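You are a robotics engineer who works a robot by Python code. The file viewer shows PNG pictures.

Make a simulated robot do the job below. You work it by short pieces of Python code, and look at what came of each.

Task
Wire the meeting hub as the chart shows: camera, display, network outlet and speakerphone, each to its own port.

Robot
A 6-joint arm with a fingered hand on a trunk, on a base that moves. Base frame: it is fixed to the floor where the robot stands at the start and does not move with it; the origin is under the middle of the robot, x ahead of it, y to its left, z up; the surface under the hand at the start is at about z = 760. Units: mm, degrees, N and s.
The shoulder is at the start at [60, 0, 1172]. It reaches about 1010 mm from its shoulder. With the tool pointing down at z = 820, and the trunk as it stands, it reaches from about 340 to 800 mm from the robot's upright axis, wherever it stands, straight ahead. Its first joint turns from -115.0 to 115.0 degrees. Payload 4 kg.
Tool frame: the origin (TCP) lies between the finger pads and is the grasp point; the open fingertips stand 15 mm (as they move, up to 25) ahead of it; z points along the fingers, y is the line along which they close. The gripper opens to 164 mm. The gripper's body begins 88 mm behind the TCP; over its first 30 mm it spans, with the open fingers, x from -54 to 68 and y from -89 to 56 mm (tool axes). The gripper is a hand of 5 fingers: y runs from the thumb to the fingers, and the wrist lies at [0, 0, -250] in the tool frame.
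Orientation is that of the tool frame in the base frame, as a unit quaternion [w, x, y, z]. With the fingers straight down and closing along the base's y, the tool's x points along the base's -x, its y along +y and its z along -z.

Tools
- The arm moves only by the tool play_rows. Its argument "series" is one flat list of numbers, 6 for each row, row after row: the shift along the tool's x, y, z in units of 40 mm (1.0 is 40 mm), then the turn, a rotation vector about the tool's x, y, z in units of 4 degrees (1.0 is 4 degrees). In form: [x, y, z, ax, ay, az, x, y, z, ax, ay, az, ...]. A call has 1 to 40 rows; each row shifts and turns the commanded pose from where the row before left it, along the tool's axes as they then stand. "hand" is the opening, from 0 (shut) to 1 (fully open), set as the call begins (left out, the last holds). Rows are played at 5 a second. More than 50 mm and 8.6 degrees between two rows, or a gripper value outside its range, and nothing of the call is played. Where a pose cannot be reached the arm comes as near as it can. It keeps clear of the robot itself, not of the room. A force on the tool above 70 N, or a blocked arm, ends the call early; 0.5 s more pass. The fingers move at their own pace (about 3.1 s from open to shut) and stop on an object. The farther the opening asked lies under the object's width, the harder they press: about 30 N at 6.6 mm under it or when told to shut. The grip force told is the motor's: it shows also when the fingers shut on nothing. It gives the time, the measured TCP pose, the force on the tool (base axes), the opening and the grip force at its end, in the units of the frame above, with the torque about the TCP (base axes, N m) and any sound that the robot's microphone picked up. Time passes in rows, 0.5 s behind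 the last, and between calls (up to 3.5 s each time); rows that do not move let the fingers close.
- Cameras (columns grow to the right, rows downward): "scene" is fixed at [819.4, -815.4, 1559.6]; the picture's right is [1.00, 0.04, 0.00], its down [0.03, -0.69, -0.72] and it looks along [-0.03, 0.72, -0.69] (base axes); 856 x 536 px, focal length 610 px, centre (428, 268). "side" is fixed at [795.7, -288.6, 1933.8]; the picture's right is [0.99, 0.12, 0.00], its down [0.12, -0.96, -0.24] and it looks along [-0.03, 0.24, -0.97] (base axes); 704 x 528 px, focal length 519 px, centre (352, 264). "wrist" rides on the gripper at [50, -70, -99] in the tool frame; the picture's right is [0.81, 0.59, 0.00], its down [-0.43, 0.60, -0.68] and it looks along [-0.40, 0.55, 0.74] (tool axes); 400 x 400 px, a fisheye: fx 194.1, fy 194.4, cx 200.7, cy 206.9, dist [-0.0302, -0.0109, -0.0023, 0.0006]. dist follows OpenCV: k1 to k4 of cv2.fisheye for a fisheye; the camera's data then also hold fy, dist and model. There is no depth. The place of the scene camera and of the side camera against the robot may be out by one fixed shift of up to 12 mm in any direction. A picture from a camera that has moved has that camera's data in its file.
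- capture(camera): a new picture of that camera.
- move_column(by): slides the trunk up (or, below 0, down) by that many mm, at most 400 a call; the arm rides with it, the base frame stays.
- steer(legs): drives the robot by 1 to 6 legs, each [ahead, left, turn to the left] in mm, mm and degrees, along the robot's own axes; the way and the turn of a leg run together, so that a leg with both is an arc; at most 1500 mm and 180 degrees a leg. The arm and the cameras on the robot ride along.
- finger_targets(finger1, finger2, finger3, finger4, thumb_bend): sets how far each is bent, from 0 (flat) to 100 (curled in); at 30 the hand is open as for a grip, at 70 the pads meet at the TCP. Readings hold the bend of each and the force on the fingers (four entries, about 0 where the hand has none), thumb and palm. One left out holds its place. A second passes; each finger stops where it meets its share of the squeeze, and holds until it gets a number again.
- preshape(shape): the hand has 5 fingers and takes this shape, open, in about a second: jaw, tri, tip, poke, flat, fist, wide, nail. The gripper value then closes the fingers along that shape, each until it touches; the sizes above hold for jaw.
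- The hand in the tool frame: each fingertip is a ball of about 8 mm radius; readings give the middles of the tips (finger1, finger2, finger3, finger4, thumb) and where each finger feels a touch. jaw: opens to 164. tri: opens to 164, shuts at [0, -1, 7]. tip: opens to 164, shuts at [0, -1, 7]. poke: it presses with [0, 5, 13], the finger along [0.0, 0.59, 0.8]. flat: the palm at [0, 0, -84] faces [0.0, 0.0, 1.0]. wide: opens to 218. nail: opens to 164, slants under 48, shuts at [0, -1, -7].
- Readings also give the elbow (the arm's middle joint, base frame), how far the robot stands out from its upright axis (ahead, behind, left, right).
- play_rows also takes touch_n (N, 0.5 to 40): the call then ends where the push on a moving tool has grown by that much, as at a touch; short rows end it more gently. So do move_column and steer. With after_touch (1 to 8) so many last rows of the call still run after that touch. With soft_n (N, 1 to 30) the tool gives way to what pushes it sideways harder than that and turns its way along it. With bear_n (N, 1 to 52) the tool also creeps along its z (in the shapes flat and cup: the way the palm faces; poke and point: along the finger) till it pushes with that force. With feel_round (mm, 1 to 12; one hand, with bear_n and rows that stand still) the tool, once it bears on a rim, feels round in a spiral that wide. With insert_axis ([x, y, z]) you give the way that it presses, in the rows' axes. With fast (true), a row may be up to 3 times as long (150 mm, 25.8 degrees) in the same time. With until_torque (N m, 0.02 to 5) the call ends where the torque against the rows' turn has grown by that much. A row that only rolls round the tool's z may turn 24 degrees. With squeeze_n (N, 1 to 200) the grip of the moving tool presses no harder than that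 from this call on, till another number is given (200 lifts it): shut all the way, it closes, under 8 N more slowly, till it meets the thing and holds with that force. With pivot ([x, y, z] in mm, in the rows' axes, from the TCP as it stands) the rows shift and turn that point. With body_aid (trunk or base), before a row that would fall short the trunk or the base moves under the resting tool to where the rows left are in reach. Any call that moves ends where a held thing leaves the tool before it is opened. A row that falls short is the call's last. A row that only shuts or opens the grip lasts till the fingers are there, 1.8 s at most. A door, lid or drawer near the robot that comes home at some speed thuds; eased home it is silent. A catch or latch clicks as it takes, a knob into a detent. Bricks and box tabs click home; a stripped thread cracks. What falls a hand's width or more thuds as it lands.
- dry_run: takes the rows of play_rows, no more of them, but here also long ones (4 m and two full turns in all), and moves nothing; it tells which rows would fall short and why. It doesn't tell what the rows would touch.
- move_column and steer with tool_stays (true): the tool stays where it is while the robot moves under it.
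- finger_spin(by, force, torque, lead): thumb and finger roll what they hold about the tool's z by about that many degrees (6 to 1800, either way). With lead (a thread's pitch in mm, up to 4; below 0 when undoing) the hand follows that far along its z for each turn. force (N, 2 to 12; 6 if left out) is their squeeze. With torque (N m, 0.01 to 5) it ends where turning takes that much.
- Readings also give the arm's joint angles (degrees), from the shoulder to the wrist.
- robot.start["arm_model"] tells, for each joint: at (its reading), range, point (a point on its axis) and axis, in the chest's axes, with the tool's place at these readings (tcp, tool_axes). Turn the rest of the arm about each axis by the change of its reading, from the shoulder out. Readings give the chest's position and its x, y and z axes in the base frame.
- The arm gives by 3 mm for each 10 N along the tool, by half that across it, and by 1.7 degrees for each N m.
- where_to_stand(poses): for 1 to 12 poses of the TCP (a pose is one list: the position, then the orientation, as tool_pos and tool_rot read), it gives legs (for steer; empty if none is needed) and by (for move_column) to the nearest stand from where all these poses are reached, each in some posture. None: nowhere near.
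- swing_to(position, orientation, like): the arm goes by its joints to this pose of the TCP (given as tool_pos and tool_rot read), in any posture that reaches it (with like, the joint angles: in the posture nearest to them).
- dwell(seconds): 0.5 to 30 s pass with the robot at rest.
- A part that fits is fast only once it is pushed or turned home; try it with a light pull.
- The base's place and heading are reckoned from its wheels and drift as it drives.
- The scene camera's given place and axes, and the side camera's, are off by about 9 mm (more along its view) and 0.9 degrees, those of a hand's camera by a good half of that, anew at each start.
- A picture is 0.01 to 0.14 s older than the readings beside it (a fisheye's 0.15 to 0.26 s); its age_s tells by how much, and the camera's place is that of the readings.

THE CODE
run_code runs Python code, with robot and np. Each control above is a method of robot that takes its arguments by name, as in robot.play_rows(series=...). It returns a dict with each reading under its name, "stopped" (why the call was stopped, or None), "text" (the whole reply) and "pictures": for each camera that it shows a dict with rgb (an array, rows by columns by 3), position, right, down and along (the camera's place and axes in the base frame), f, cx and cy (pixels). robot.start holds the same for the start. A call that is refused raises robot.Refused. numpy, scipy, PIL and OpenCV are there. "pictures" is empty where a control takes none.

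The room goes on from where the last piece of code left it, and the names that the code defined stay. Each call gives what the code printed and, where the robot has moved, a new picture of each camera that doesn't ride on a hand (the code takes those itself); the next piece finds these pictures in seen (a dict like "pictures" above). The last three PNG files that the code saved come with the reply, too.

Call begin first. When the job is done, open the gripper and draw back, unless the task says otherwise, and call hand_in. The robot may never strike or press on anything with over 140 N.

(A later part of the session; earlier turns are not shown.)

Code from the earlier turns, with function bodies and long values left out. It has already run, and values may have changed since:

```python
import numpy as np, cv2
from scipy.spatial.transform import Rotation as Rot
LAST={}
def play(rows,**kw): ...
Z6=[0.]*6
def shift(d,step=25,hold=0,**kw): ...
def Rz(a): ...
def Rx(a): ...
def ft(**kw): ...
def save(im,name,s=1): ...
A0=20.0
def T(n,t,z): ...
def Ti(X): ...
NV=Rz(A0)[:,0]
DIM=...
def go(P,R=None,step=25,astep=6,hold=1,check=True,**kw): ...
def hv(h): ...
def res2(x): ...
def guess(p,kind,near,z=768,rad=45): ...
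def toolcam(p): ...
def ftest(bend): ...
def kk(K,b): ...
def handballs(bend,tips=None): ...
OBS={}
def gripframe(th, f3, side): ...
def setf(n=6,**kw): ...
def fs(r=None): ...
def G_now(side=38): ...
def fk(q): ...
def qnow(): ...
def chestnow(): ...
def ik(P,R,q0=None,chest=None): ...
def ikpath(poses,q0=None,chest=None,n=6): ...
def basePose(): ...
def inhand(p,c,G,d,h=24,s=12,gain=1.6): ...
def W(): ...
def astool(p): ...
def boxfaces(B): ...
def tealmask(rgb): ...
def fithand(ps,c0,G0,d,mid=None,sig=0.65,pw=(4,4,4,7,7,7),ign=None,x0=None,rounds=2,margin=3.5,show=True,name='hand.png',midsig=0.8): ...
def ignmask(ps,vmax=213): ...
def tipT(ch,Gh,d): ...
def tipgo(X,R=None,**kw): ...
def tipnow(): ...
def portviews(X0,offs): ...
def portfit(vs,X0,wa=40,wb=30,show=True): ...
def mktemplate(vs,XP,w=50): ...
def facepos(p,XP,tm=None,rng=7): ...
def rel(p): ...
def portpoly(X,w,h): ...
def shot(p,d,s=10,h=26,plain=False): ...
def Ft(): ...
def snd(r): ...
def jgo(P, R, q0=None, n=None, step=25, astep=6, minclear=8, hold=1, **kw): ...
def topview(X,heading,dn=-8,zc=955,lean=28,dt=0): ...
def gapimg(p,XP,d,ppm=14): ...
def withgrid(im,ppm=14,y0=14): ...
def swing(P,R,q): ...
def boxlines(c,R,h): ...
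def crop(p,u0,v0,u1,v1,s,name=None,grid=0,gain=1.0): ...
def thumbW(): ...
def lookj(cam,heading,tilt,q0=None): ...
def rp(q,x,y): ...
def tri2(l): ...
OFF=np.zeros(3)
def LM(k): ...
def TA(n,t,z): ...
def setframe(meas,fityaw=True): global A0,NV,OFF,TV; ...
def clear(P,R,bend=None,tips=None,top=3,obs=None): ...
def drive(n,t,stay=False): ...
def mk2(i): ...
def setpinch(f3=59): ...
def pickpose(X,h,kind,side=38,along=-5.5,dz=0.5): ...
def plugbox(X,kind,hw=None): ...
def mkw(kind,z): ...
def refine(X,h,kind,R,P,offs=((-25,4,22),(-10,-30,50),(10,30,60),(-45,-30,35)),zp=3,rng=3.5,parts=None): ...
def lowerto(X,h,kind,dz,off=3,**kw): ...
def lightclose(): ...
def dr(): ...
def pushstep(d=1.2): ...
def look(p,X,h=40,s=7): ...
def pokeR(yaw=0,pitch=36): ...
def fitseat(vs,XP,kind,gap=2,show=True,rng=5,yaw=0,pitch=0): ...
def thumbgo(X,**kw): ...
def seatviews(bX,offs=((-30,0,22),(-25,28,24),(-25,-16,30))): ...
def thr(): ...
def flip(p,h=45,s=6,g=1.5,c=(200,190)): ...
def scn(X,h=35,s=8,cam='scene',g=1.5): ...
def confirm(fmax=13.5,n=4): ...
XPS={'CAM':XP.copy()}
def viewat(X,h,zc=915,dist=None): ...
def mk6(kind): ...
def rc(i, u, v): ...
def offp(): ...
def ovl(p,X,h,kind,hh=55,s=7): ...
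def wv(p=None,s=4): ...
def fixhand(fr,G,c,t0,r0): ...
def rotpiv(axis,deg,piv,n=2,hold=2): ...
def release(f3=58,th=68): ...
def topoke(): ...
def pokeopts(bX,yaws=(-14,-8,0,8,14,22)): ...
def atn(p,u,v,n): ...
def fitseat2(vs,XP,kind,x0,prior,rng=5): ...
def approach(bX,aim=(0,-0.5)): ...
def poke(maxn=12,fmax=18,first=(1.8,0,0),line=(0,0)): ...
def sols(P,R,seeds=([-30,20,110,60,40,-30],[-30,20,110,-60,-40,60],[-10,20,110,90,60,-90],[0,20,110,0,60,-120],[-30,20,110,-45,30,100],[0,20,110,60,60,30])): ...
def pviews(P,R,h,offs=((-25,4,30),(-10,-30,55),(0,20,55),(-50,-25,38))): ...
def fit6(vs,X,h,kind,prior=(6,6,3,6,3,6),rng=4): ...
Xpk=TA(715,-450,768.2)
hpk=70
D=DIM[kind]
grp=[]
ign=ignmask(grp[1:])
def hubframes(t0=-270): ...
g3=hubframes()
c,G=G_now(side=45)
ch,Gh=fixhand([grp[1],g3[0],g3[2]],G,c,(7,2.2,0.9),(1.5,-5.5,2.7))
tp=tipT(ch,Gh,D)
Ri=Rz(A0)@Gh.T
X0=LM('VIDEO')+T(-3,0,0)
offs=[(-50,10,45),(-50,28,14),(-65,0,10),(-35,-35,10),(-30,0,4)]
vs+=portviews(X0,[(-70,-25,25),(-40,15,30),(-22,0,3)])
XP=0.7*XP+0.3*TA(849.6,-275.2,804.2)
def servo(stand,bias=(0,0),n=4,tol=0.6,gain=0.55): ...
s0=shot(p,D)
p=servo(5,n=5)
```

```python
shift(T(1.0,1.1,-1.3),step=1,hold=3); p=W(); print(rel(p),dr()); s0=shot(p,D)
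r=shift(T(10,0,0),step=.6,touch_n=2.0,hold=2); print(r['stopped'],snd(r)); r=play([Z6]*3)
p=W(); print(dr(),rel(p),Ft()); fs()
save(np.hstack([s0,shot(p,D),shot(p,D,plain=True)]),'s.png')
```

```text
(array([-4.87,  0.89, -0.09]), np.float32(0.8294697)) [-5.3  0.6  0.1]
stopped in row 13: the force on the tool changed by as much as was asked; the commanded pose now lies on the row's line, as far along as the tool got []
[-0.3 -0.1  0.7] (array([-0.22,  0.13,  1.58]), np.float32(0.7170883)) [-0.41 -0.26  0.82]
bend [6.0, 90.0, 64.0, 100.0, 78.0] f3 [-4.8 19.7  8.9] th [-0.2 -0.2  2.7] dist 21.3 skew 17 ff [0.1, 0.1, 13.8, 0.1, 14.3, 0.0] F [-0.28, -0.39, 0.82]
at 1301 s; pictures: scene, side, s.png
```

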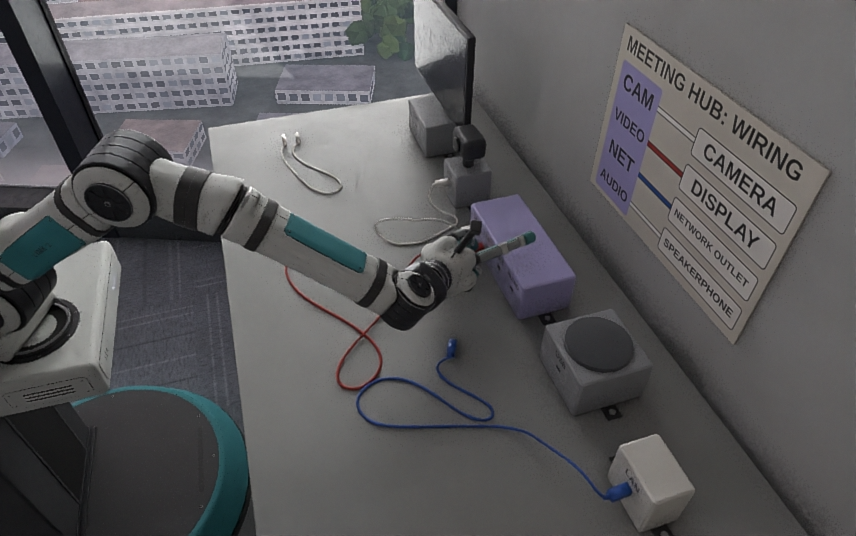

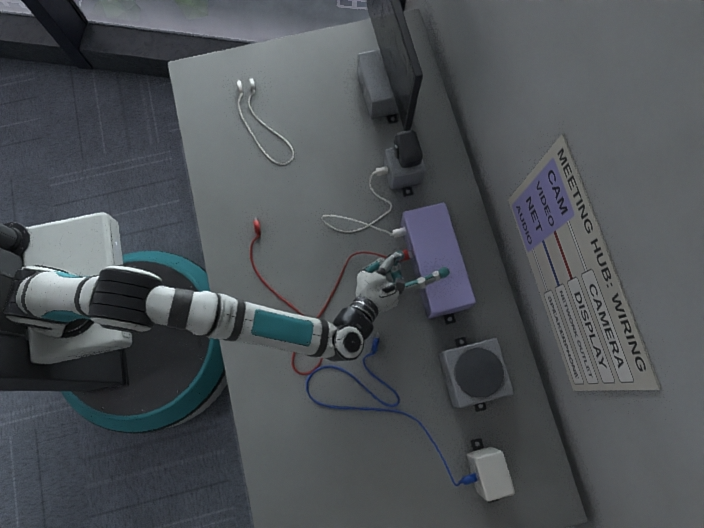

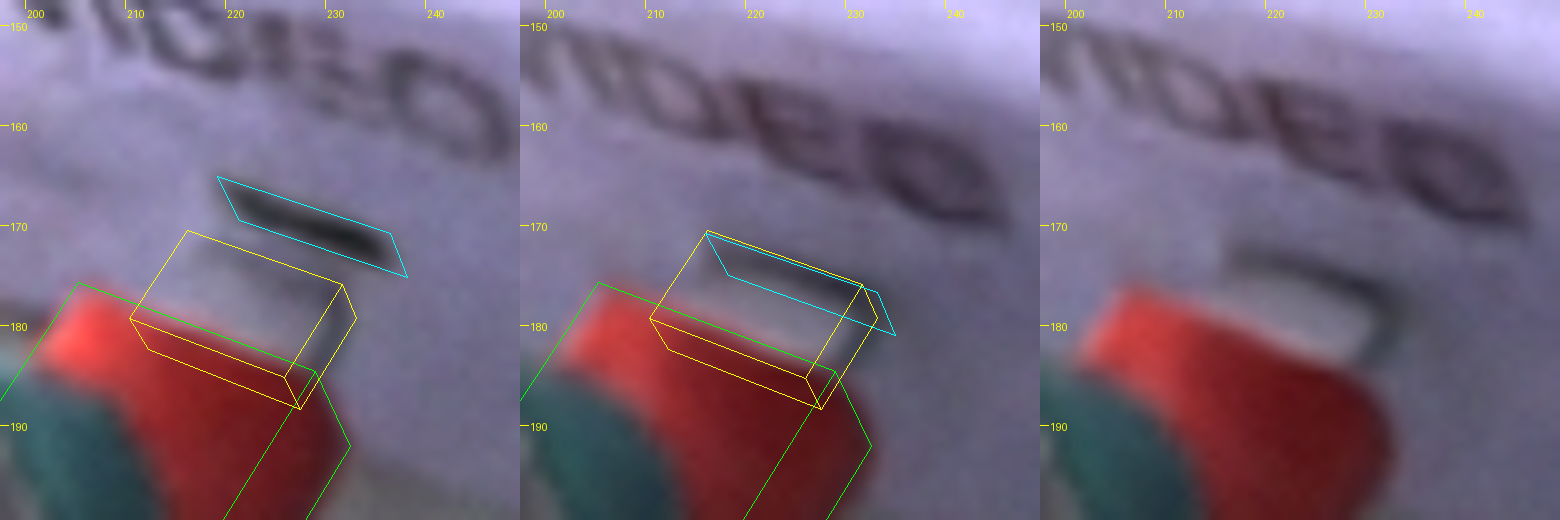

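```python
ims=[]
for i in range(9):
    r,p,F=pushstep(1.1); ims.append(shot(p,D,plain=True,s=6,h=22))
    if F[0]<-10.5 or snd(r): break
save(np.hstack(ims[-7:]),'s.png'); fs()
```

```text
[0.2 0.1 1.2] [-1.8  0.3  1. ] [0.0, 0.1, 13.7, 0.0, 14.6, 0.0] [-4.8 19.7  8.9] [-0.2 -0.2  2.7] []
[ 0.5 -0.7  2.1] [-3.5  0.5  0.7] [0.0, 0.1, 13.7, 0.0, 14.5, 0.1] [-5.7 19.6  8.5] [-0.2 -0.2  2.7] []
[1.4 0.1 1.6] [-5.1  0.3  0.5] [0.0, 0.1, 13.7, 0.2, 14.5, 0.1] [-5.7 19.6  8.5] [-0.2 -0.2  2.7] []
[3.1 1.  1. ] [-6.8  0.4  0.6] [0.0, 0.0, 13.5, 0.0, 14.3, 0.0] [-5.7 19.6  8.5] [-0.2 -0.2  2.7] []
[2.9 1.  1.3] [-7.4 -0.1  0.2] [0.0, 0.1, 13.5, 0.1, 13.9, 0.1] [-5.7 19.6  8.5] [ 0.1 -0.6  2.3] []
[ 3.8 -0.1  2.3] [-9.4  0.7  0.2] [0.0, 0.1, 13.5, 0.0, 13.9, 0.0] [-5.7 19.6  8.5] [ 0.1 -0.6  2.3] []
[4.2 0.6 2.2] [-10.6   0.3   1.2] [0.0, 0.2, 13.5, 0.0, 15.3, 0.1] [-5.4 19.9  9.3] [0.  1.3 2.9] []
bend [6.0, 90.0, 63.0, 100.0, 78.0] f3 [-5.4 19.9  9.3] th [0.  1.3 2.9] dist 20.4 skew 18 ff [0.0, 0.2, 13.5, 0.0, 15.3, 0.1] F [-9.96, -3.68, 1.19]
at 1309 s; pictures: scene, side, s.png
```

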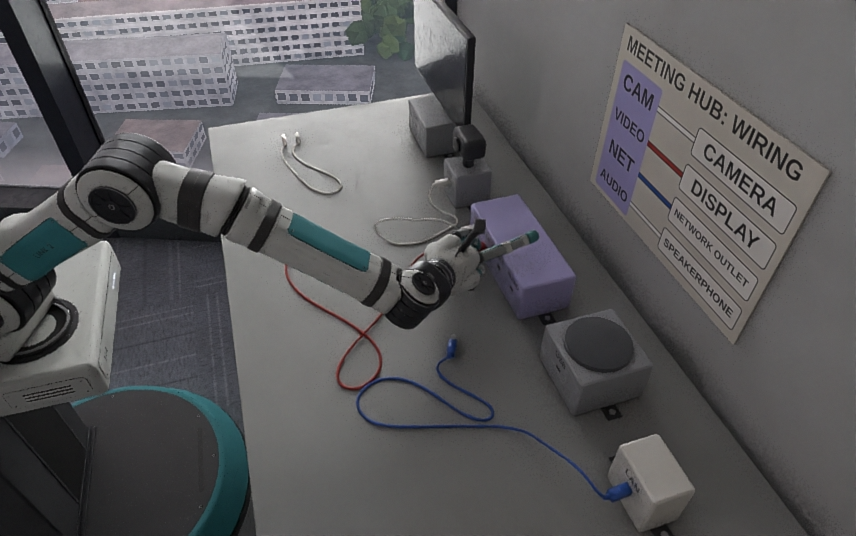

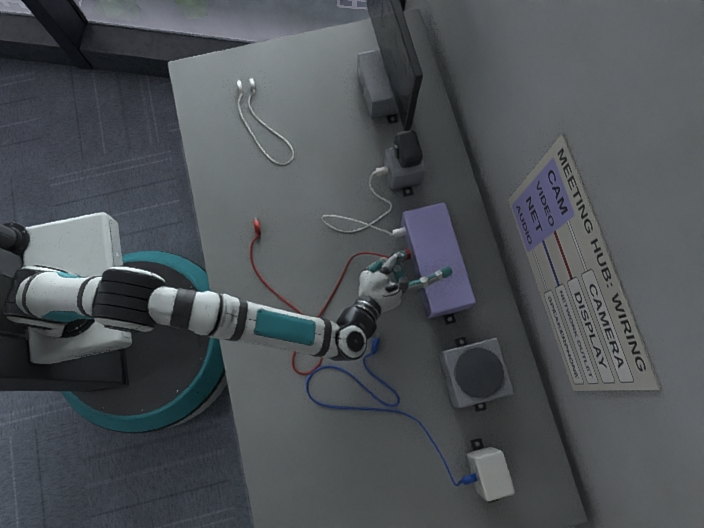

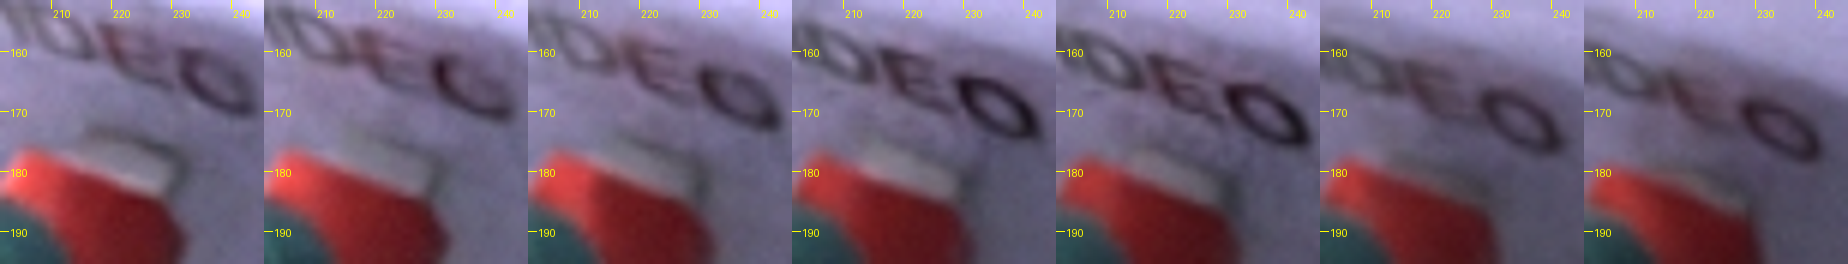

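```python
ims=[]
for i in range(6):
    r,p,F=pushstep(1.0); ims.append(shot(p,D,plain=True,s=6,h=22))
    if F[0]<-14.5 or snd(r): break
save(np.hstack(ims[-7:]),'s.png'); fs()
```

```text
[5.5 0.3 3.4] [-12.    0.5   0.9] [0.1, 0.0, 13.6, 0.0, 15.0, 0.0] [-7.2 18.9  9.3] [0.  1.3 2.9] []
[5.5 0.3 3.4] [-11.1   0.6   1.1] [0.1, 0.0, 13.6, 0.0, 14.8, 0.1] [-7.2 18.9  9.3] [0.  1.3 2.9] []
[ 7.6 -0.6  3.2] [-12.8   0.2   1.3] [0.1, 0.0, 13.7, 0.0, 15.4, 0.0] [-7.2 18.9  9.3] [0.  1.3 2.9] []
[10.1  0.3  2.9] [-9.9 -0.2  0.9] [0.1, 0.0, 14.0, 0.0, 14.6, 0.0] [-7.8 18.7  9.2] [0.  1.3 2.9] []
[10.8  0.1  3.6] [-9.9  0.2  0.6] [0.0, 0.1, 14.0, 0.0, 14.8, 0.0] [-7.8 18.7  9.2] [0.  1.3 2.9] ['heard: snap']
bend [6.0, 90.0, 63.0, 100.0, 78.0] f3 [-7.8 18.7  9.2] th [0.  1.3 2.9] dist 20.1 skew 18 ff [0.0, 0.1, 14.0, 0.0, 14.8, 0.0] F [-9.24, -3.55, 0.58]
at 1314 s; pictures: scene, side, s.png
```

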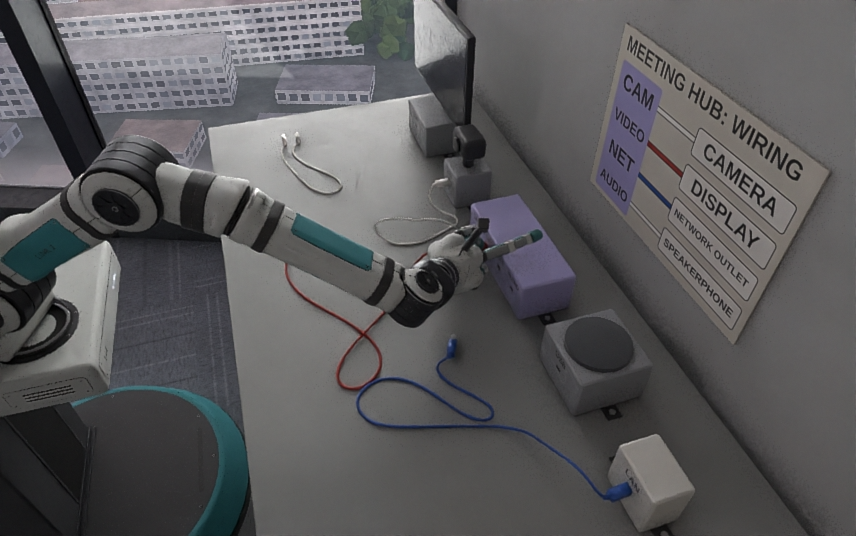

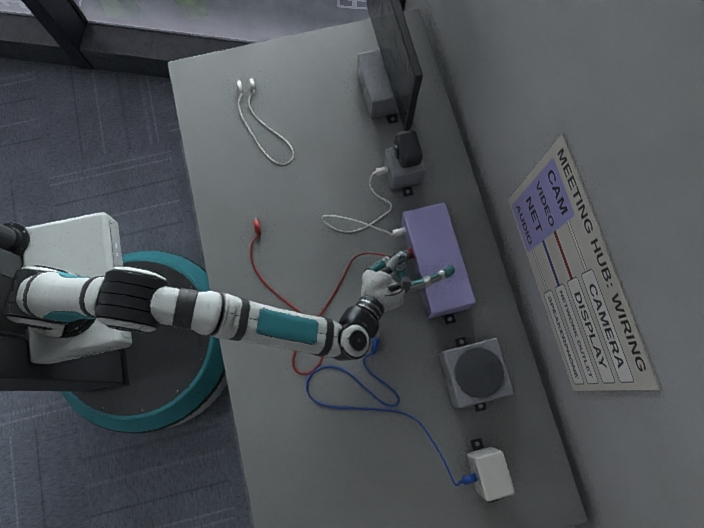

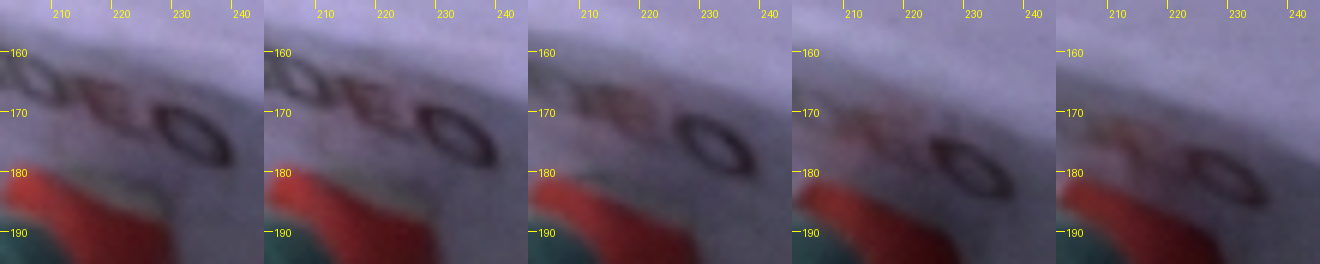

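```python
for i in range(4):
    r,p,F=pushstep(0.9)
    if F[0]<-13.5: break
release(59,68); p1=W()
r=shift(T(-12,-28,1),step=3,touch_n=2.5,hold=2); print(r['stopped'],r['finger forces']); p2=W()
r=shift(T(-28,-6,3),step=4,touch_n=2.0,hold=3); print(r['stopped'],r['finger forces']); p3=W()
XPS['VIDEO']=XP.copy(); OBS['VIDEOplug']=(812,853,-286,-264,795,815)
save(np.hstack([look(q,XP-NV*20) for q in (p1,p2,p3)]),'s.png')
```

```text
[10.8  0.1  3.6] [-8.5 -0.5  0.8] [0.1, 0.0, 13.9, 0.0, 14.6, 0.1] [-7.8 18.7  9.2] [0.  1.3 2.9] []
[11.2  0.2  3.3] [-9.8  0.7  2.3] [0.0, 0.1, 13.8, 0.0, 16.2, 0.1] [-6.7 20.6  9.1] [0.  1.3 2.9] []
[11.9  0.9  3.2] [-11.1  -0.5   0.9] [0.0, 0.0, 14.0, 0.1, 15.2, 0.1] [-8.2 20.1 10.1] [0.  1.3 2.9] []
[13.3  0.4  3.2] [-12.5  -0.2   0.2] [0.0, 0.1, 14.3, 0.0, 14.5, 0.0] [-8.2 20.1 10.1] [-0.5  2.5  2.2] []
[13.1  0.2  3.1] [-8.7 -0.4  1.5]
[13.   0.2  3.1] [-5.6 -1.1  0.4]
[11.5 -0.4  4.3] [-1.3 -0.7 -0.5]
bend [6.0, 90.0, 64.0, 100.0, 70.0] f3 [-8.1 16.5  9. ] th [ 0.2 -4.3  2.6] dist 23.3 skew 16 ff [0.0, 0.0, 6.6, 0.0, 2.0, 0.1] F [-0.7, -1.68, -2.46]
[('table', 'f3prox', 8.3), ('table', 'f3mid', 8.3)]
bend [6.0, 90.0, 59.0, 100.0, 68.0] f3 [-15.3  23.6   9. ] th [-0.1 -8.4  3.7] dist 35.8 skew 9 ff [0.0, 0.0, 0.1, 0.0, 0.1, 0.0] F [-0.15, -0.87, -1.26]
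bend [6.0, 90.0, 57.0, 100.0, 68.0] f3 [-18.7  26.2   9.1] th [-0.1 -8.4  3.7] dist 39.7 skew 8 ff [0.0, 0.0, 0.0, 0.0, 0.0, 0.2] F [0.29, -0.11, 0.13]
None [0.0, 0.0, 0.1, 0.0, 0.0, 0.0]
None [0.0, 0.1, 0.1, 0.0, 0.0, 0.1]
at 1330 s; pictures: scene, side, s.png
```

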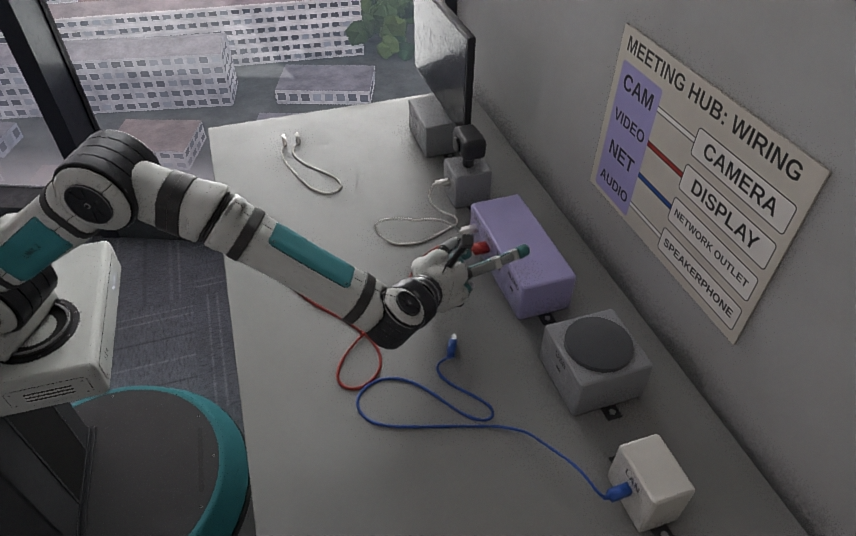

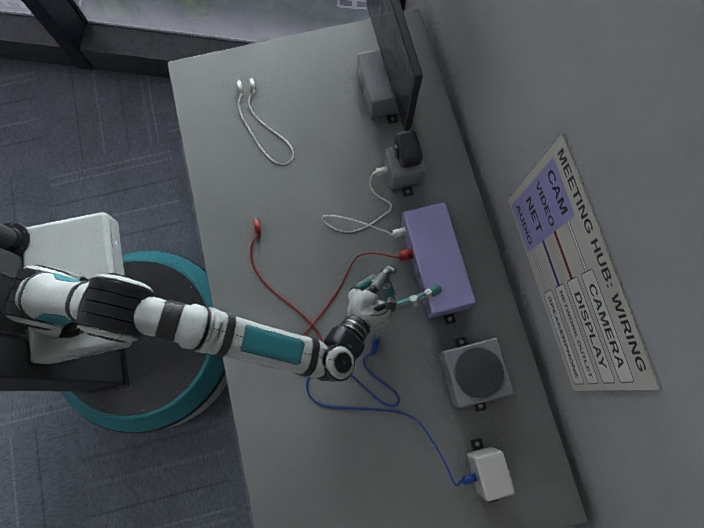

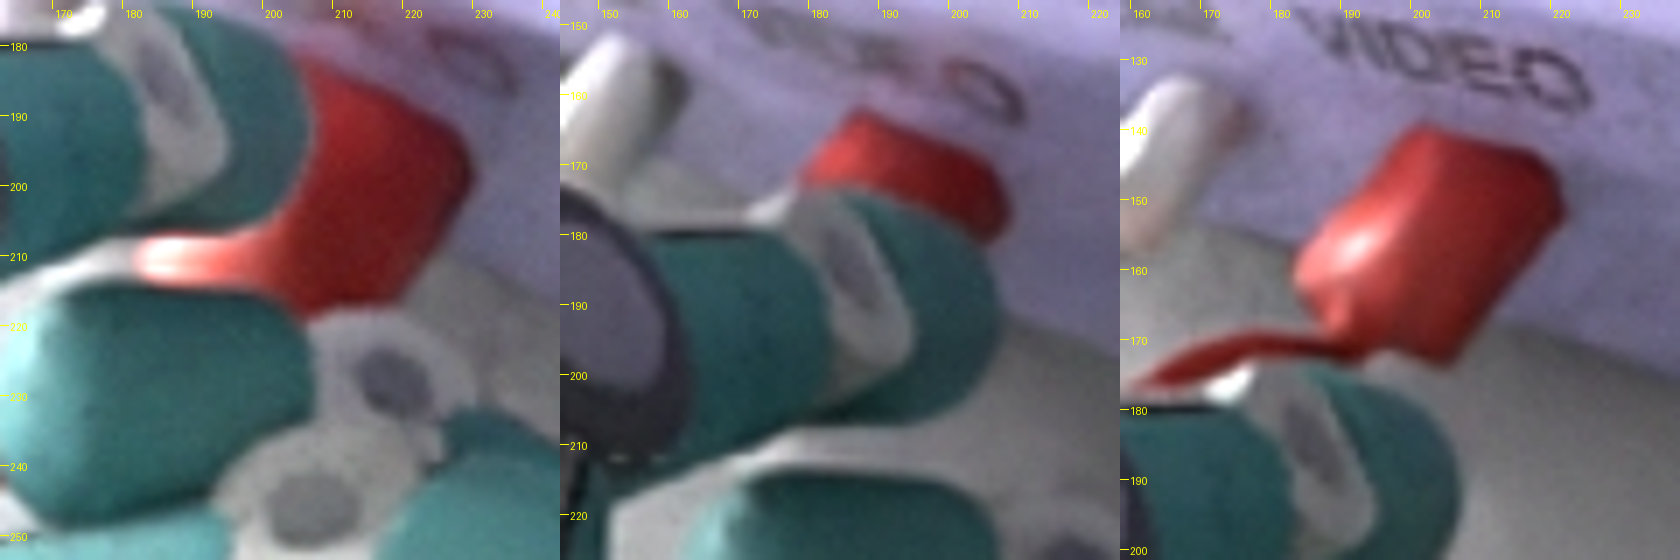

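```python
shift(T(-10,-5,90),step=15)
play([Z6],squeeze_n=200); setf(thumb_bend=72,finger3=59); print(LAST['bend'],LAST['fingertips'])
kind='blue'; D=DIM[kind]
X=Xpk+hv(hpk)*4; h=hpk+8
P,R=pickpose(X,h,kind,side=42)
jgo(P+[0,0,100],R,astep=7); print(qnow().round())
vb=pviews(P,R,h,offs=((-28,4,32),(-12,-30,55),(-10,20,58),(-50,-25,40)))
x6=fit6(vb,X,h,kind,rng=5)
```

```text
[6.0, 91.0, 59.0, 100.0, 74.0] [[110.6, -35.7, -10.0], [-8.9, -12.9, -30.4], [-18.1, 24.4, 7.3], [21.4, 6.6, -52.8], [0.3, -3.5, 4.0]]
[ 34.  32.  77.  48.  62. -49.]
n 158 med abs 0.39 rms 0.55
[ 833.46 -160.93  769.75   82.57    7.11  -18.15] [ 715.94 -445.76  769.75]
at 1347 s; pictures: scene, side, fit.png
```

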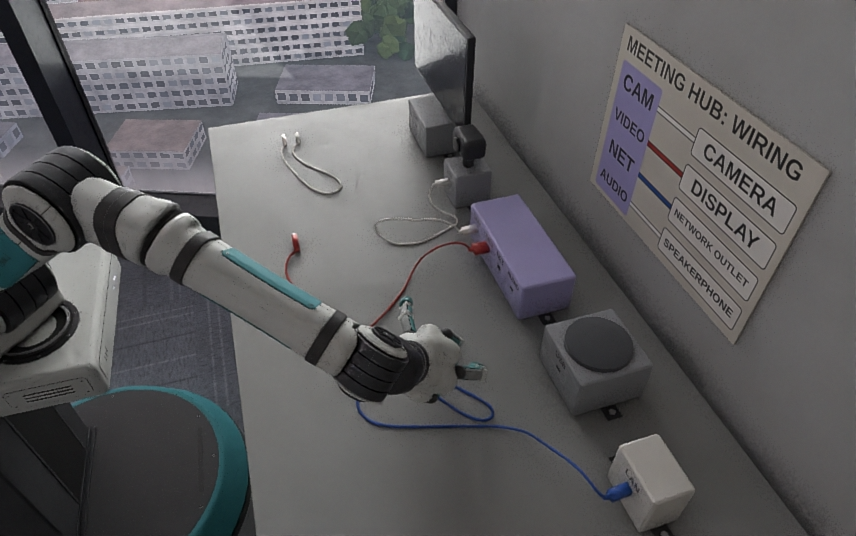

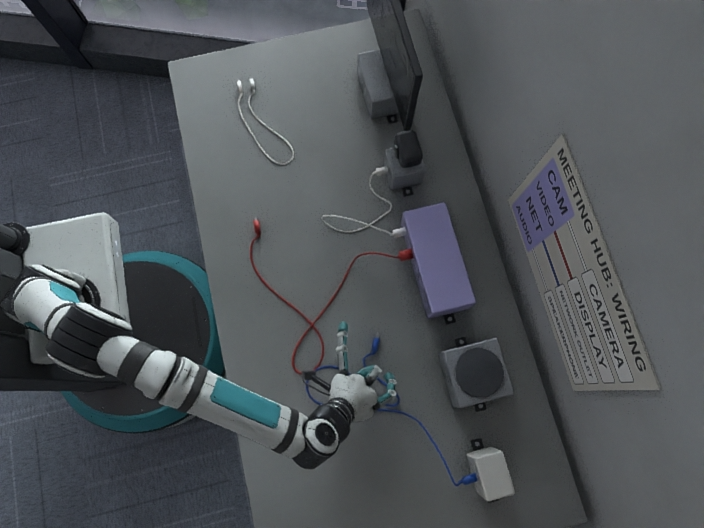

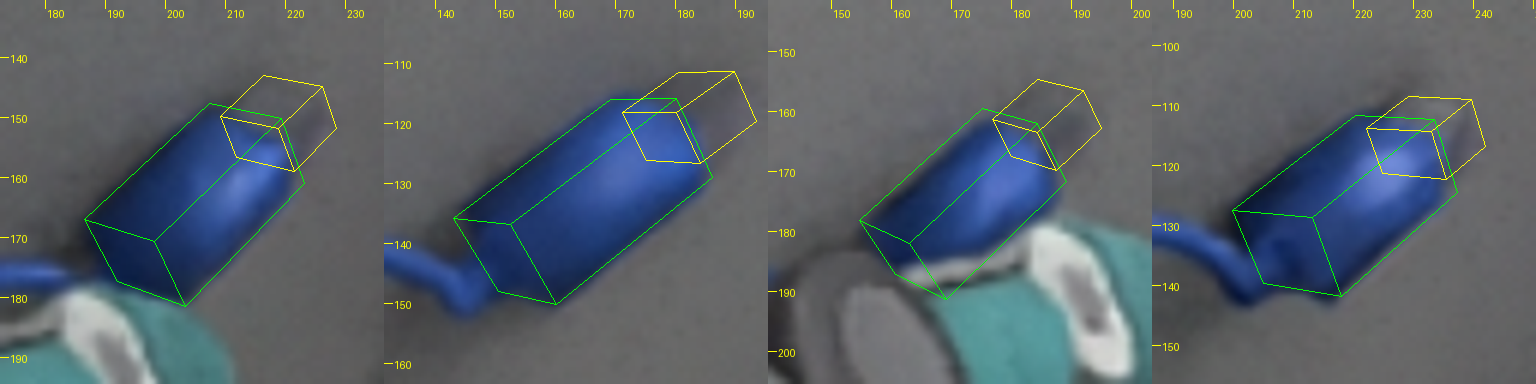

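```python
x6b=fit6(vb,[x6[0],x6[1],768.2],88,kind,prior=(6,6,2,8,0.3,0.5),rng=4)
```

```text
n 161 med abs 0.65 rms 0.54
[ 835.4  -160.04  768.31   88.28    0.1    -0.06] [ 718.08 -445.67  768.31]
at 1347 s; pictures: fit.png
```

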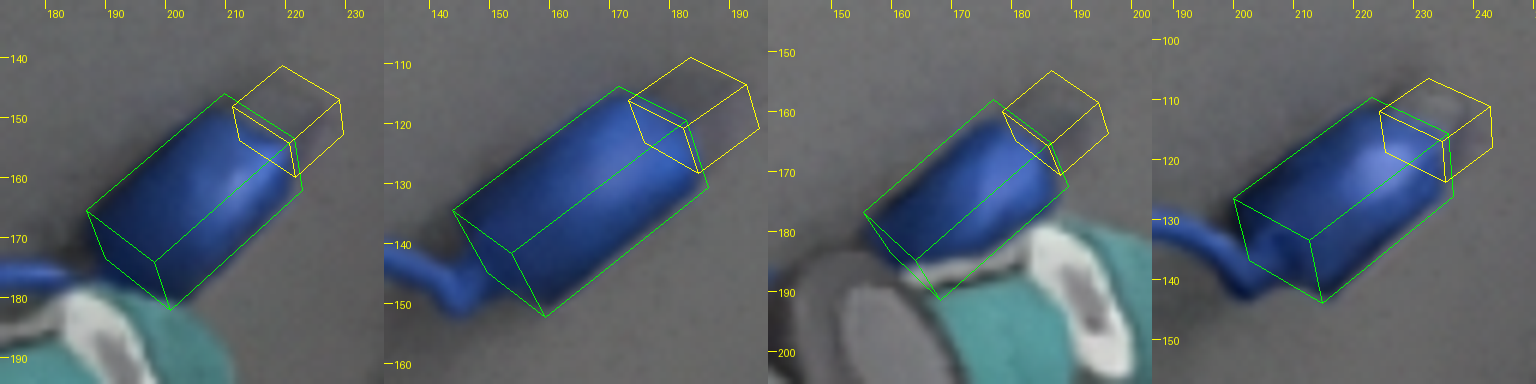

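```python
X=np.array([835.0,-160.6,768.2]); h=87
P,R=lowerto(X,h,kind,1.5,side=41,along=-6.5); print(Ft().round(1),LAST['finger forces'])
p=W(); a=ovl(p,X,h,kind); save(a,'w.png')
```

```text
lowered None off [2.03 1.57 0.66] [0.0, 0.0, 0.0, 0.1, 0.0, 0.0]
off [-0.16 -0.55 -1.04]
[-0.3 -0.1 -0. ] [0.1, 0.1, 0.0, 0.0, 0.0, 0.0]
at 1355 s; pictures: scene, side, w.png
```

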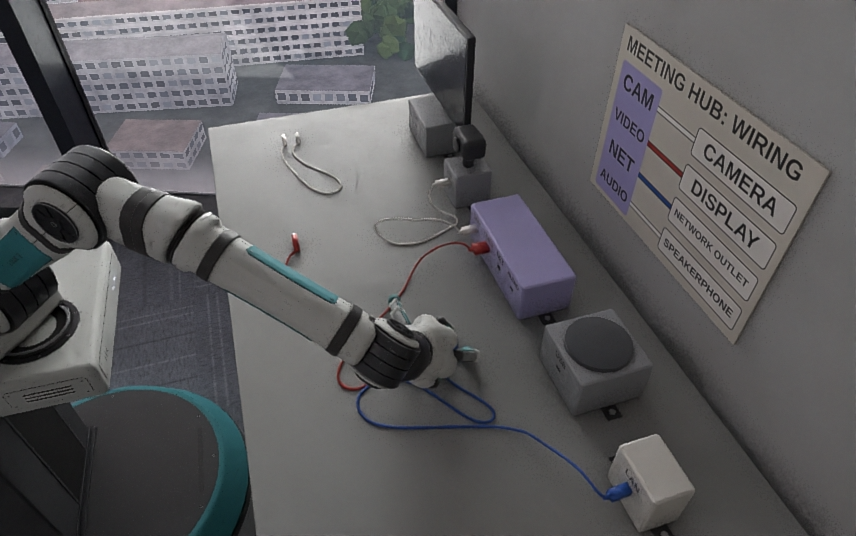

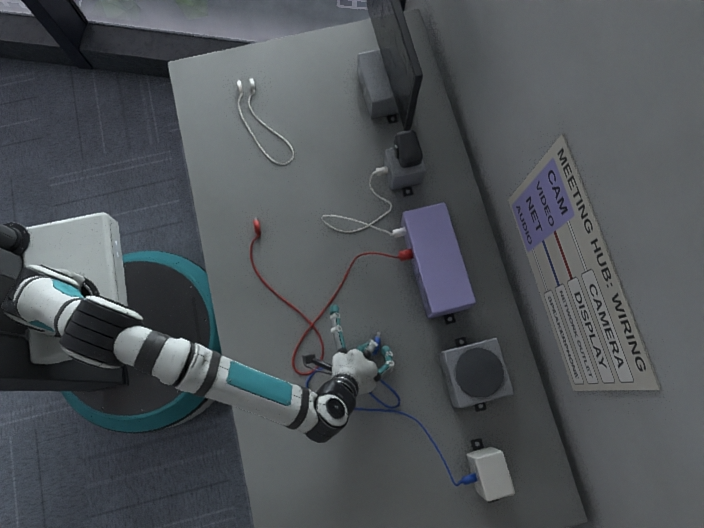

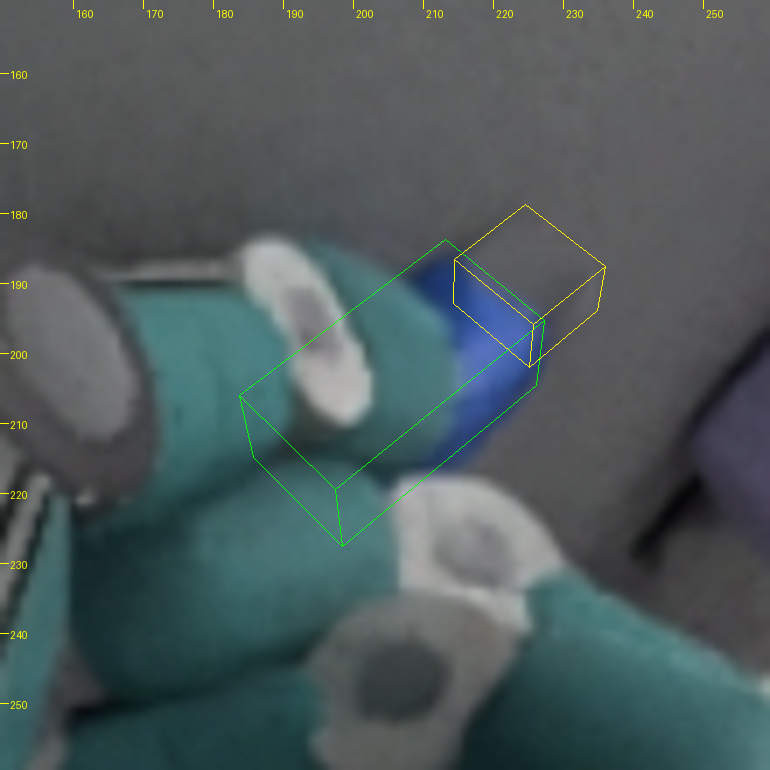

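```python
lightclose()
r=shift(np.array([0,0,6.]),step=1.5,hold=1); fs()
r=play([Z6],squeeze_n=30); r=ft(finger3=73,thumb_bend=73); fs(); play([Z6]*3); fs(); ims=[wv(s=5)]
r=ft(finger3=74.3,thumb_bend=74); fs(); play([Z6]*4); fs(); ims.append(wv(s=5))
save(np.hstack(ims),'w.png')
```

```text
bend [6.0, 90.0, 61.0, 100.0, 73.0] f3 [-14.3  19.9  10.1] th [-0.3 -1.7  2.6] dist 26.8 skew 16 ff [0.1, 0.0, 3.3, 0.0, 0.5, 0.1] F [0.21, -0.3, 0.83]
bend [6.0, 90.0, 61.0, 100.0, 73.0] f3 [-11.8  20.4  11.3] th [-0.5  1.3  0.1] dist 24.9 skew 27 ff [0.0, 0.1, 6.5, 0.0, 3.9, 0.0] F [-0.04, -0.61, 2.92]
bend [6.0, 90.0, 61.0, 100.0, 73.0] f3 [-11.9  18.8  11.9] th [ 0.  -0.3 -0.3] dist 25.6 skew 28 ff [0.0, 0.0, 5.9, 0.1, 3.5, 0.0] F [0.56, -0.26, 2.51]
bend [6.0, 90.0, 62.0, 100.0, 74.0] f3 [-13.5  15.8   9.9] th [-0.2 -1.5  0.6] dist 23.7 skew 23 ff [0.0, 0.0, 4.2, 0.0, 4.3, 0.1] F [0.8, -0.1, 0.3]
bend [6.0, 90.0, 65.0, 100.0, 73.0] f3 [-7.9 15.6  9. ] th [ 0.1 -7.   6.6] dist 24.1 skew 6 ff [0.0, 0.0, 6.5, 0.0, 6.5, 0.1] F [0.17, 0.16, 1.5]
bend [6.0, 90.0, 65.0, 100.0, 73.0] f3 [-7.9 15.6  9. ] th [-0.1 -7.3  6. ] dist 24.4 skew 7 ff [0.0, 0.0, 6.5, 0.0, 6.5, 0.0] F [-0.32, -0.26, -0.22]
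bend [6.0, 90.0, 63.0, 100.0, 75.0] f3 [-10.2  17.3   9.9] th [ 0.  -2.1  3.3] dist 22.9 skew 17 ff [0.0, 0.0, 11.6, 0.1, 11.8, 0.1] F [0.14, -0.07, -0.13]
bend [6.0, 90.0, 63.0, 100.0, 76.0] f3 [-9.  18.  10.3] th [ 0.  -2.1  3.3] dist 23.1 skew 18 ff [0.0, 0.1, 11.4, 0.1, 11.7, 0.0] F [-0.07, -0.08, -0.18]
at 1366 s; pictures: scene, side, w.png
```

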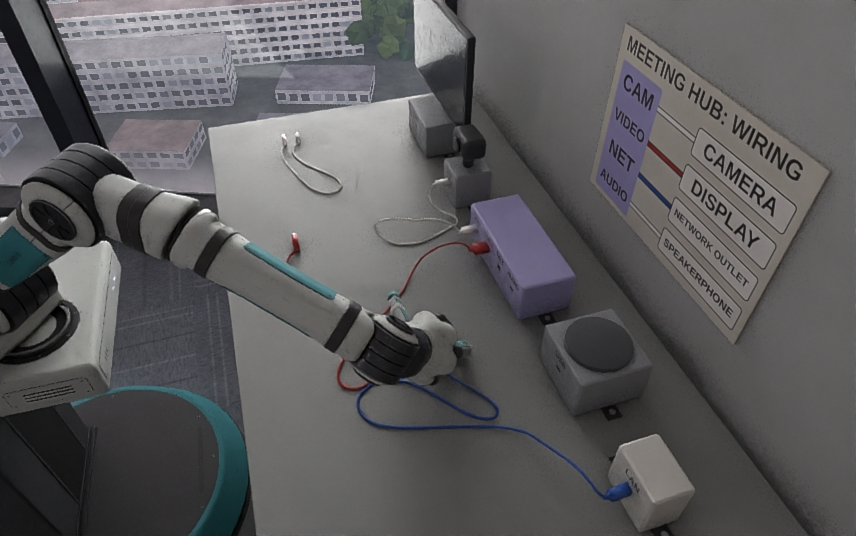

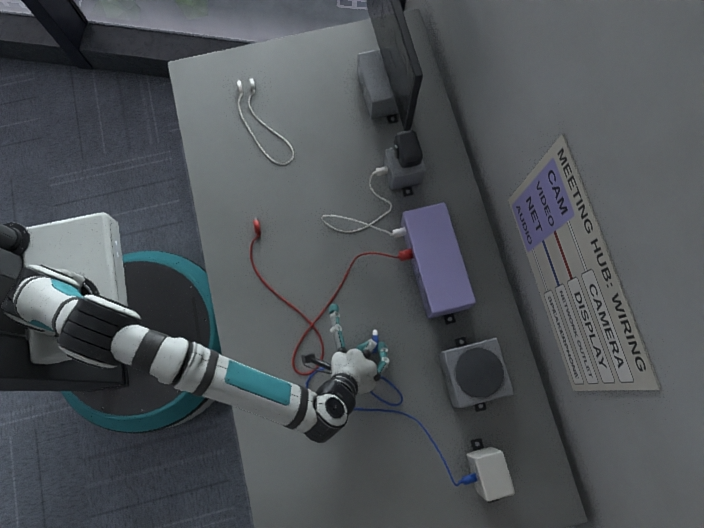

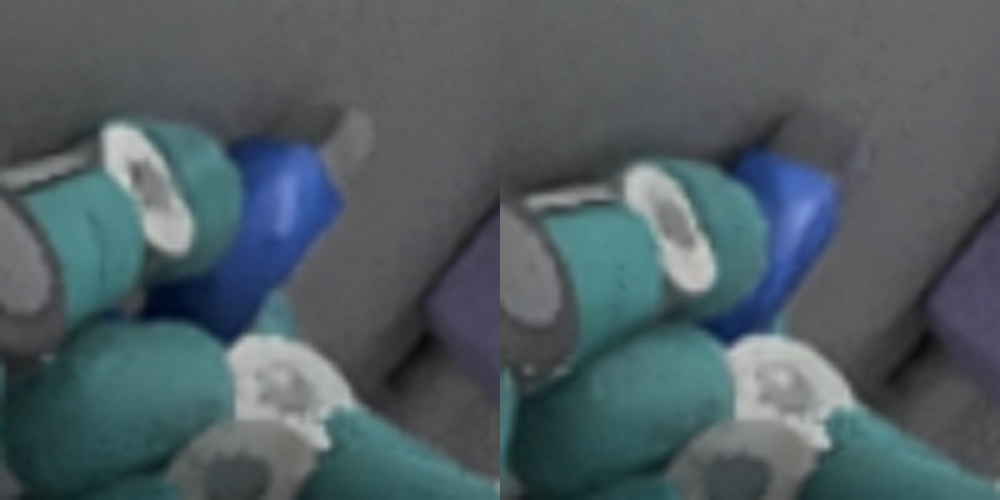

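```python
r=ft(finger3=75.2,thumb_bend=74.6); play([Z6]*3); fs()
shift(np.array([0,0,80.]),step=12,hold=0); fs()
c,G=G_now(side=45)
grp=[]
for P,R in [(TA(690,-380,880),Rz(55)@Rx(-60)@G.T),(TA(710,-340,885),Rz(32)@Rx(-35)@G.T),(TA(750,-330,895),Rz(A0)@G.T)]:
    r=jgo(P,R,step=18,astep=5,hold=4); fs(); grp.append(W()); print(qnow().round())
save(np.hstack([wv(p,4) for p in grp]),'w.png')
c,G=G_now(side=45); ign=ignmask(grp)
ch,Gh,xh=fithand(grp[:2],c+G[:,0]*5+G[:,1]*1.0,G,D,mid=c,ign=ign,show=False); print(G.T@(ch-c),np.degrees(Rot.from_matrix(G.T@Gh).as_rotvec()))
tp=tipT(ch,Gh,D); Ri=Rz(A0)@Gh.T
g3=hubframes(-300)
c,G=G_now(side=45)
for fr in (g3,[grp[0],grp[1],g3[0],g3[2]]):
    c3,G3,x3=fithand(fr,ch,Gh,D,mid=c,ign=ign); print(G.T@(c3-c),np.degrees(Rot.from_matrix(G.T@G3).as_rotvec()))
```

```text
bend [6.0, 90.0, 63.0, 100.0, 77.0] f3 [-9.  17.1 10. ] th [-0.5 -1.1  4.5] dist 20.8 skew 15 ff [0.0, 0.0, 12.3, 0.1, 12.6, 0.0] F [-0.04, 0.11, 0.07]
bend [6.0, 90.0, 63.0, 100.0, 77.0] f3 [-9.  17.1 10. ] th [ 0.1 -1.5  3.1] dist 21.8 skew 18 ff [0.0, 0.1, 12.4, 0.0, 12.6, 0.0] F [-0.3, 0.8, 0.0]
bend [6.0, 90.0, 62.0, 100.0, 77.0] f3 [-9.  17.1 10. ] th [ 0.1 -1.5  3.1] dist 21.8 skew 18 ff [0.0, 0.1, 12.4, 0.0, 12.7, 0.0] F [0.02, -0.07, -0.04]
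[29. 26. 85. 46. 61. -1.]
bend [6.0, 90.0, 62.0, 100.0, 77.0] f3 [-9.  17.1 10. ] th [ 0.1 -1.5  3.1] dist 21.8 skew 18 ff [0.0, 0.1, 12.4, 0.0, 12.7, 0.1] F [0.15, 0.12, -0.12]
[27. 25. 89. 56. 58. 26.]
bend [6.0, 90.0, 62.0, 100.0, 77.0] f3 [-9.  17.1 10. ] th [ 0.1 -1.5  3.1] dist 21.8 skew 18 ff [0.0, 0.0, 12.4, 0.0, 12.7, 0.0] F [0.2, -0.18, -0.04]
[29. 35. 84. 80. 69. 39.]
x [ 2.16 -1.07 -0.81  2.92 -7.99  5.54] sd [0.18 0.17 0.33 0.35 0.31 0.19] cost 458.6 926
[ 7.16 -0.07 -0.81] [ 2.92 -7.99  5.54]
bend [6.0, 90.0, 62.0, 100.0, 78.0] f3 [-10.2  17.8  10. ] th [ 0.1 -1.5  3.1] dist 22.9 skew 18 ff [0.1, 0.1, 12.3, 0.0, 12.7, 0.0] F [-0.12, -0.22, -0.05]
x [ 0.49  0.77 -1.08  0.66  5.   -0.91] sd [0.21 0.19 0.54 0.63 0.7  0.29] cost 188.1 907
[ 8.15  0.74 -0.95] [ 2.61 -4.89  5.5 ]
x [ 0.21  0.39 -0.45  0.34  0.13 -0.58] sd [0.15 0.14 0.39 0.38 0.39 0.2 ] cost 346.3 933
[ 7.8   0.29 -0.39] [ 2.54 -9.78  5.72]
at 1384 s; pictures: scene, side, w.png, hand.png
```

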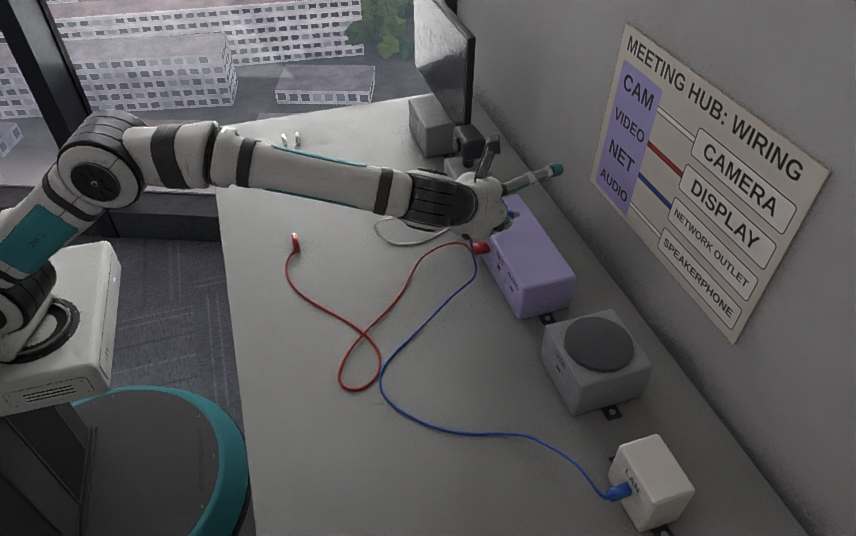

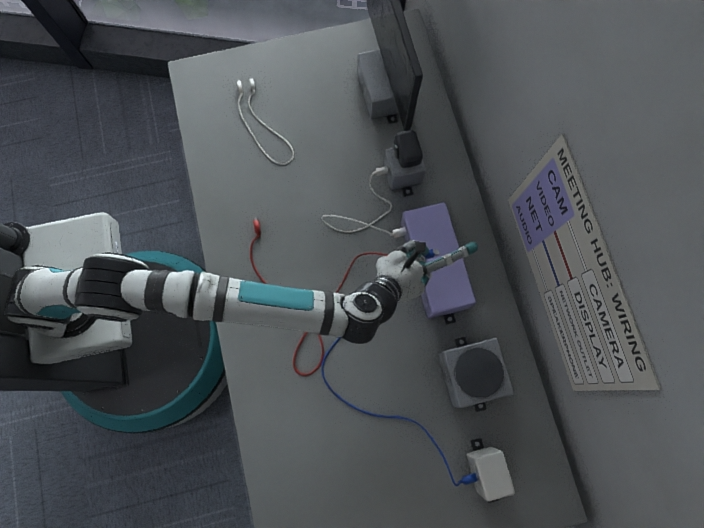

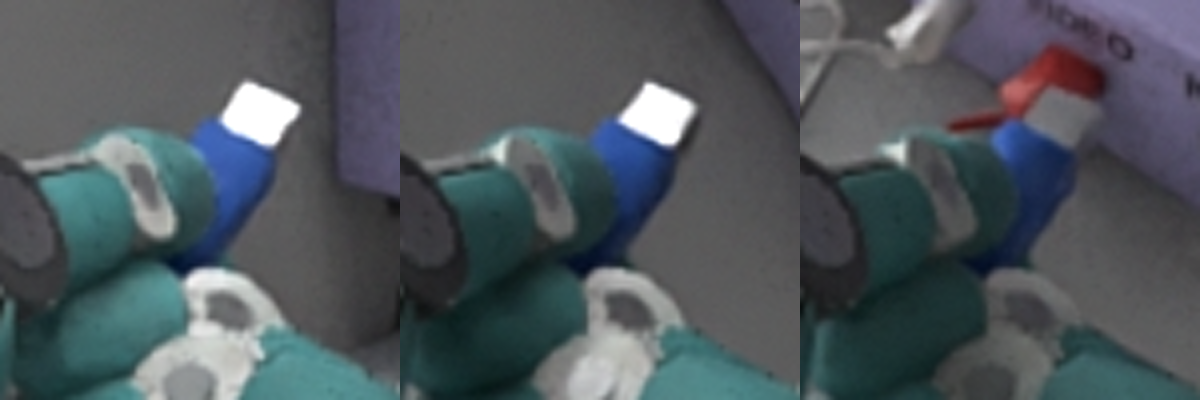

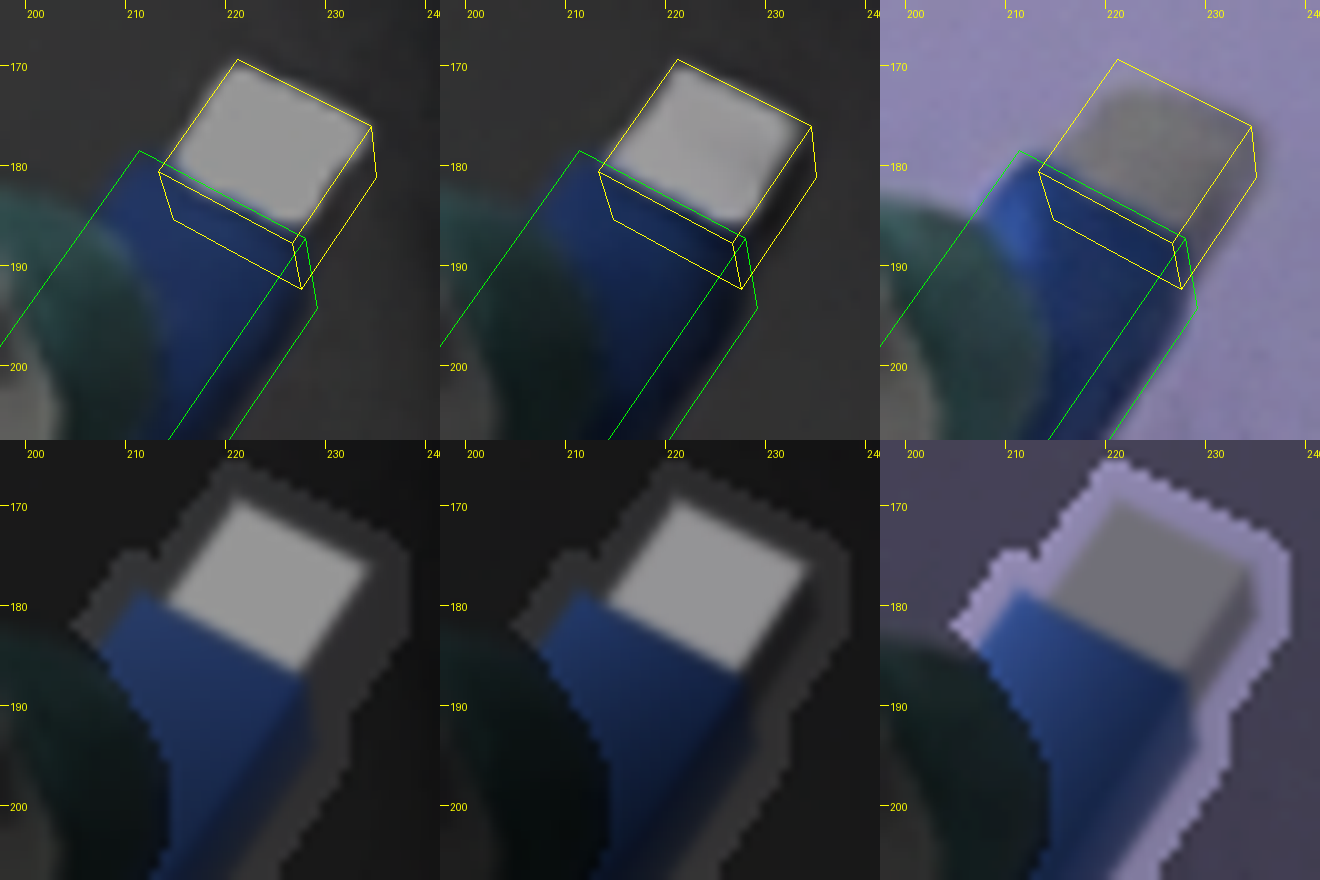

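```python
ch,Gh=fixhand([grp[1],g3[0],g3[2]],G,c,(8,0.5,-0.7),(2.6,-6.3,5.6))
tp=tipT(ch,Gh,D); Ri=Rz(A0)@Gh.T; print((Rz(A0).T@Ri).round(2))
X0=LM('NET')+T(-4.5,1,0); X0[2]=803.8
print(clear(X0+T(11,0,0)-Ri@tp,Ri,top=6),ik(X0-Ri@tp,Ri)[0].round())
offs=[(-50,10,45),(-50,28,20),(-65,0,10),(-35,-35,10),(-70,-25,25),(-40,12,30),(-25,0,4)]
for o in offs: 
    cl=clear(X0+T(*o)-Ri@tp,Ri,top=1); assert cl[0][2]>6,(o,cl)
tipgo(X0+T(-60,0,95),Ri,step=15)
vs=portviews(X0,offs); fs()
XP=portfit(vs,X0,30,20); print(Ti(XP)-OFF)
```

```text
x [ 0.2   0.08  0.01 -0.02 -0.2   0.93] sd [0.04 0.05 0.05 0.1  0.1  0.16] cost 327.2 923
[ 8.19  0.6  -0.66] [ 2.54 -6.53  6.52]
[[ 0.71 -0.01  0.71]
 [-0.59 -0.57  0.58]
 [ 0.39 -0.82 -0.41]]
[('table', 'f3prox', 11.5), ('table', 'f3mid', 11.5), ('table', 'f3tip', 16.4), ('hub', 'f5tip', 17.2), ('hub', 'f3tip', 19.9), ('hub', 'f5mid', 31.2)] [25. 45. 75. 79. 59. 42.]
bend [6.0, 90.0, 62.0, 100.0, 78.0] f3 [-10.2  17.8  10. ] th [ 0.1 -1.5  3.1] dist 22.9 skew 18 ff [0.0, 0.1, 12.4, 0.0, 12.7, 0.0] F [0.26, 0.08, -0.3]
port [ 843.97 -346.07  804.21] 7 [[-0.5, 0.0], [-0.3, -0.5], [-0.2, 0.2], [-0.1, 0.0], [-0.1, -0.4], [1.2, -0.0], [0.0, 0.7]]
[ 847.38 -330.47  804.21]
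at 1397 s; pictures: scene, side, hand.png
```

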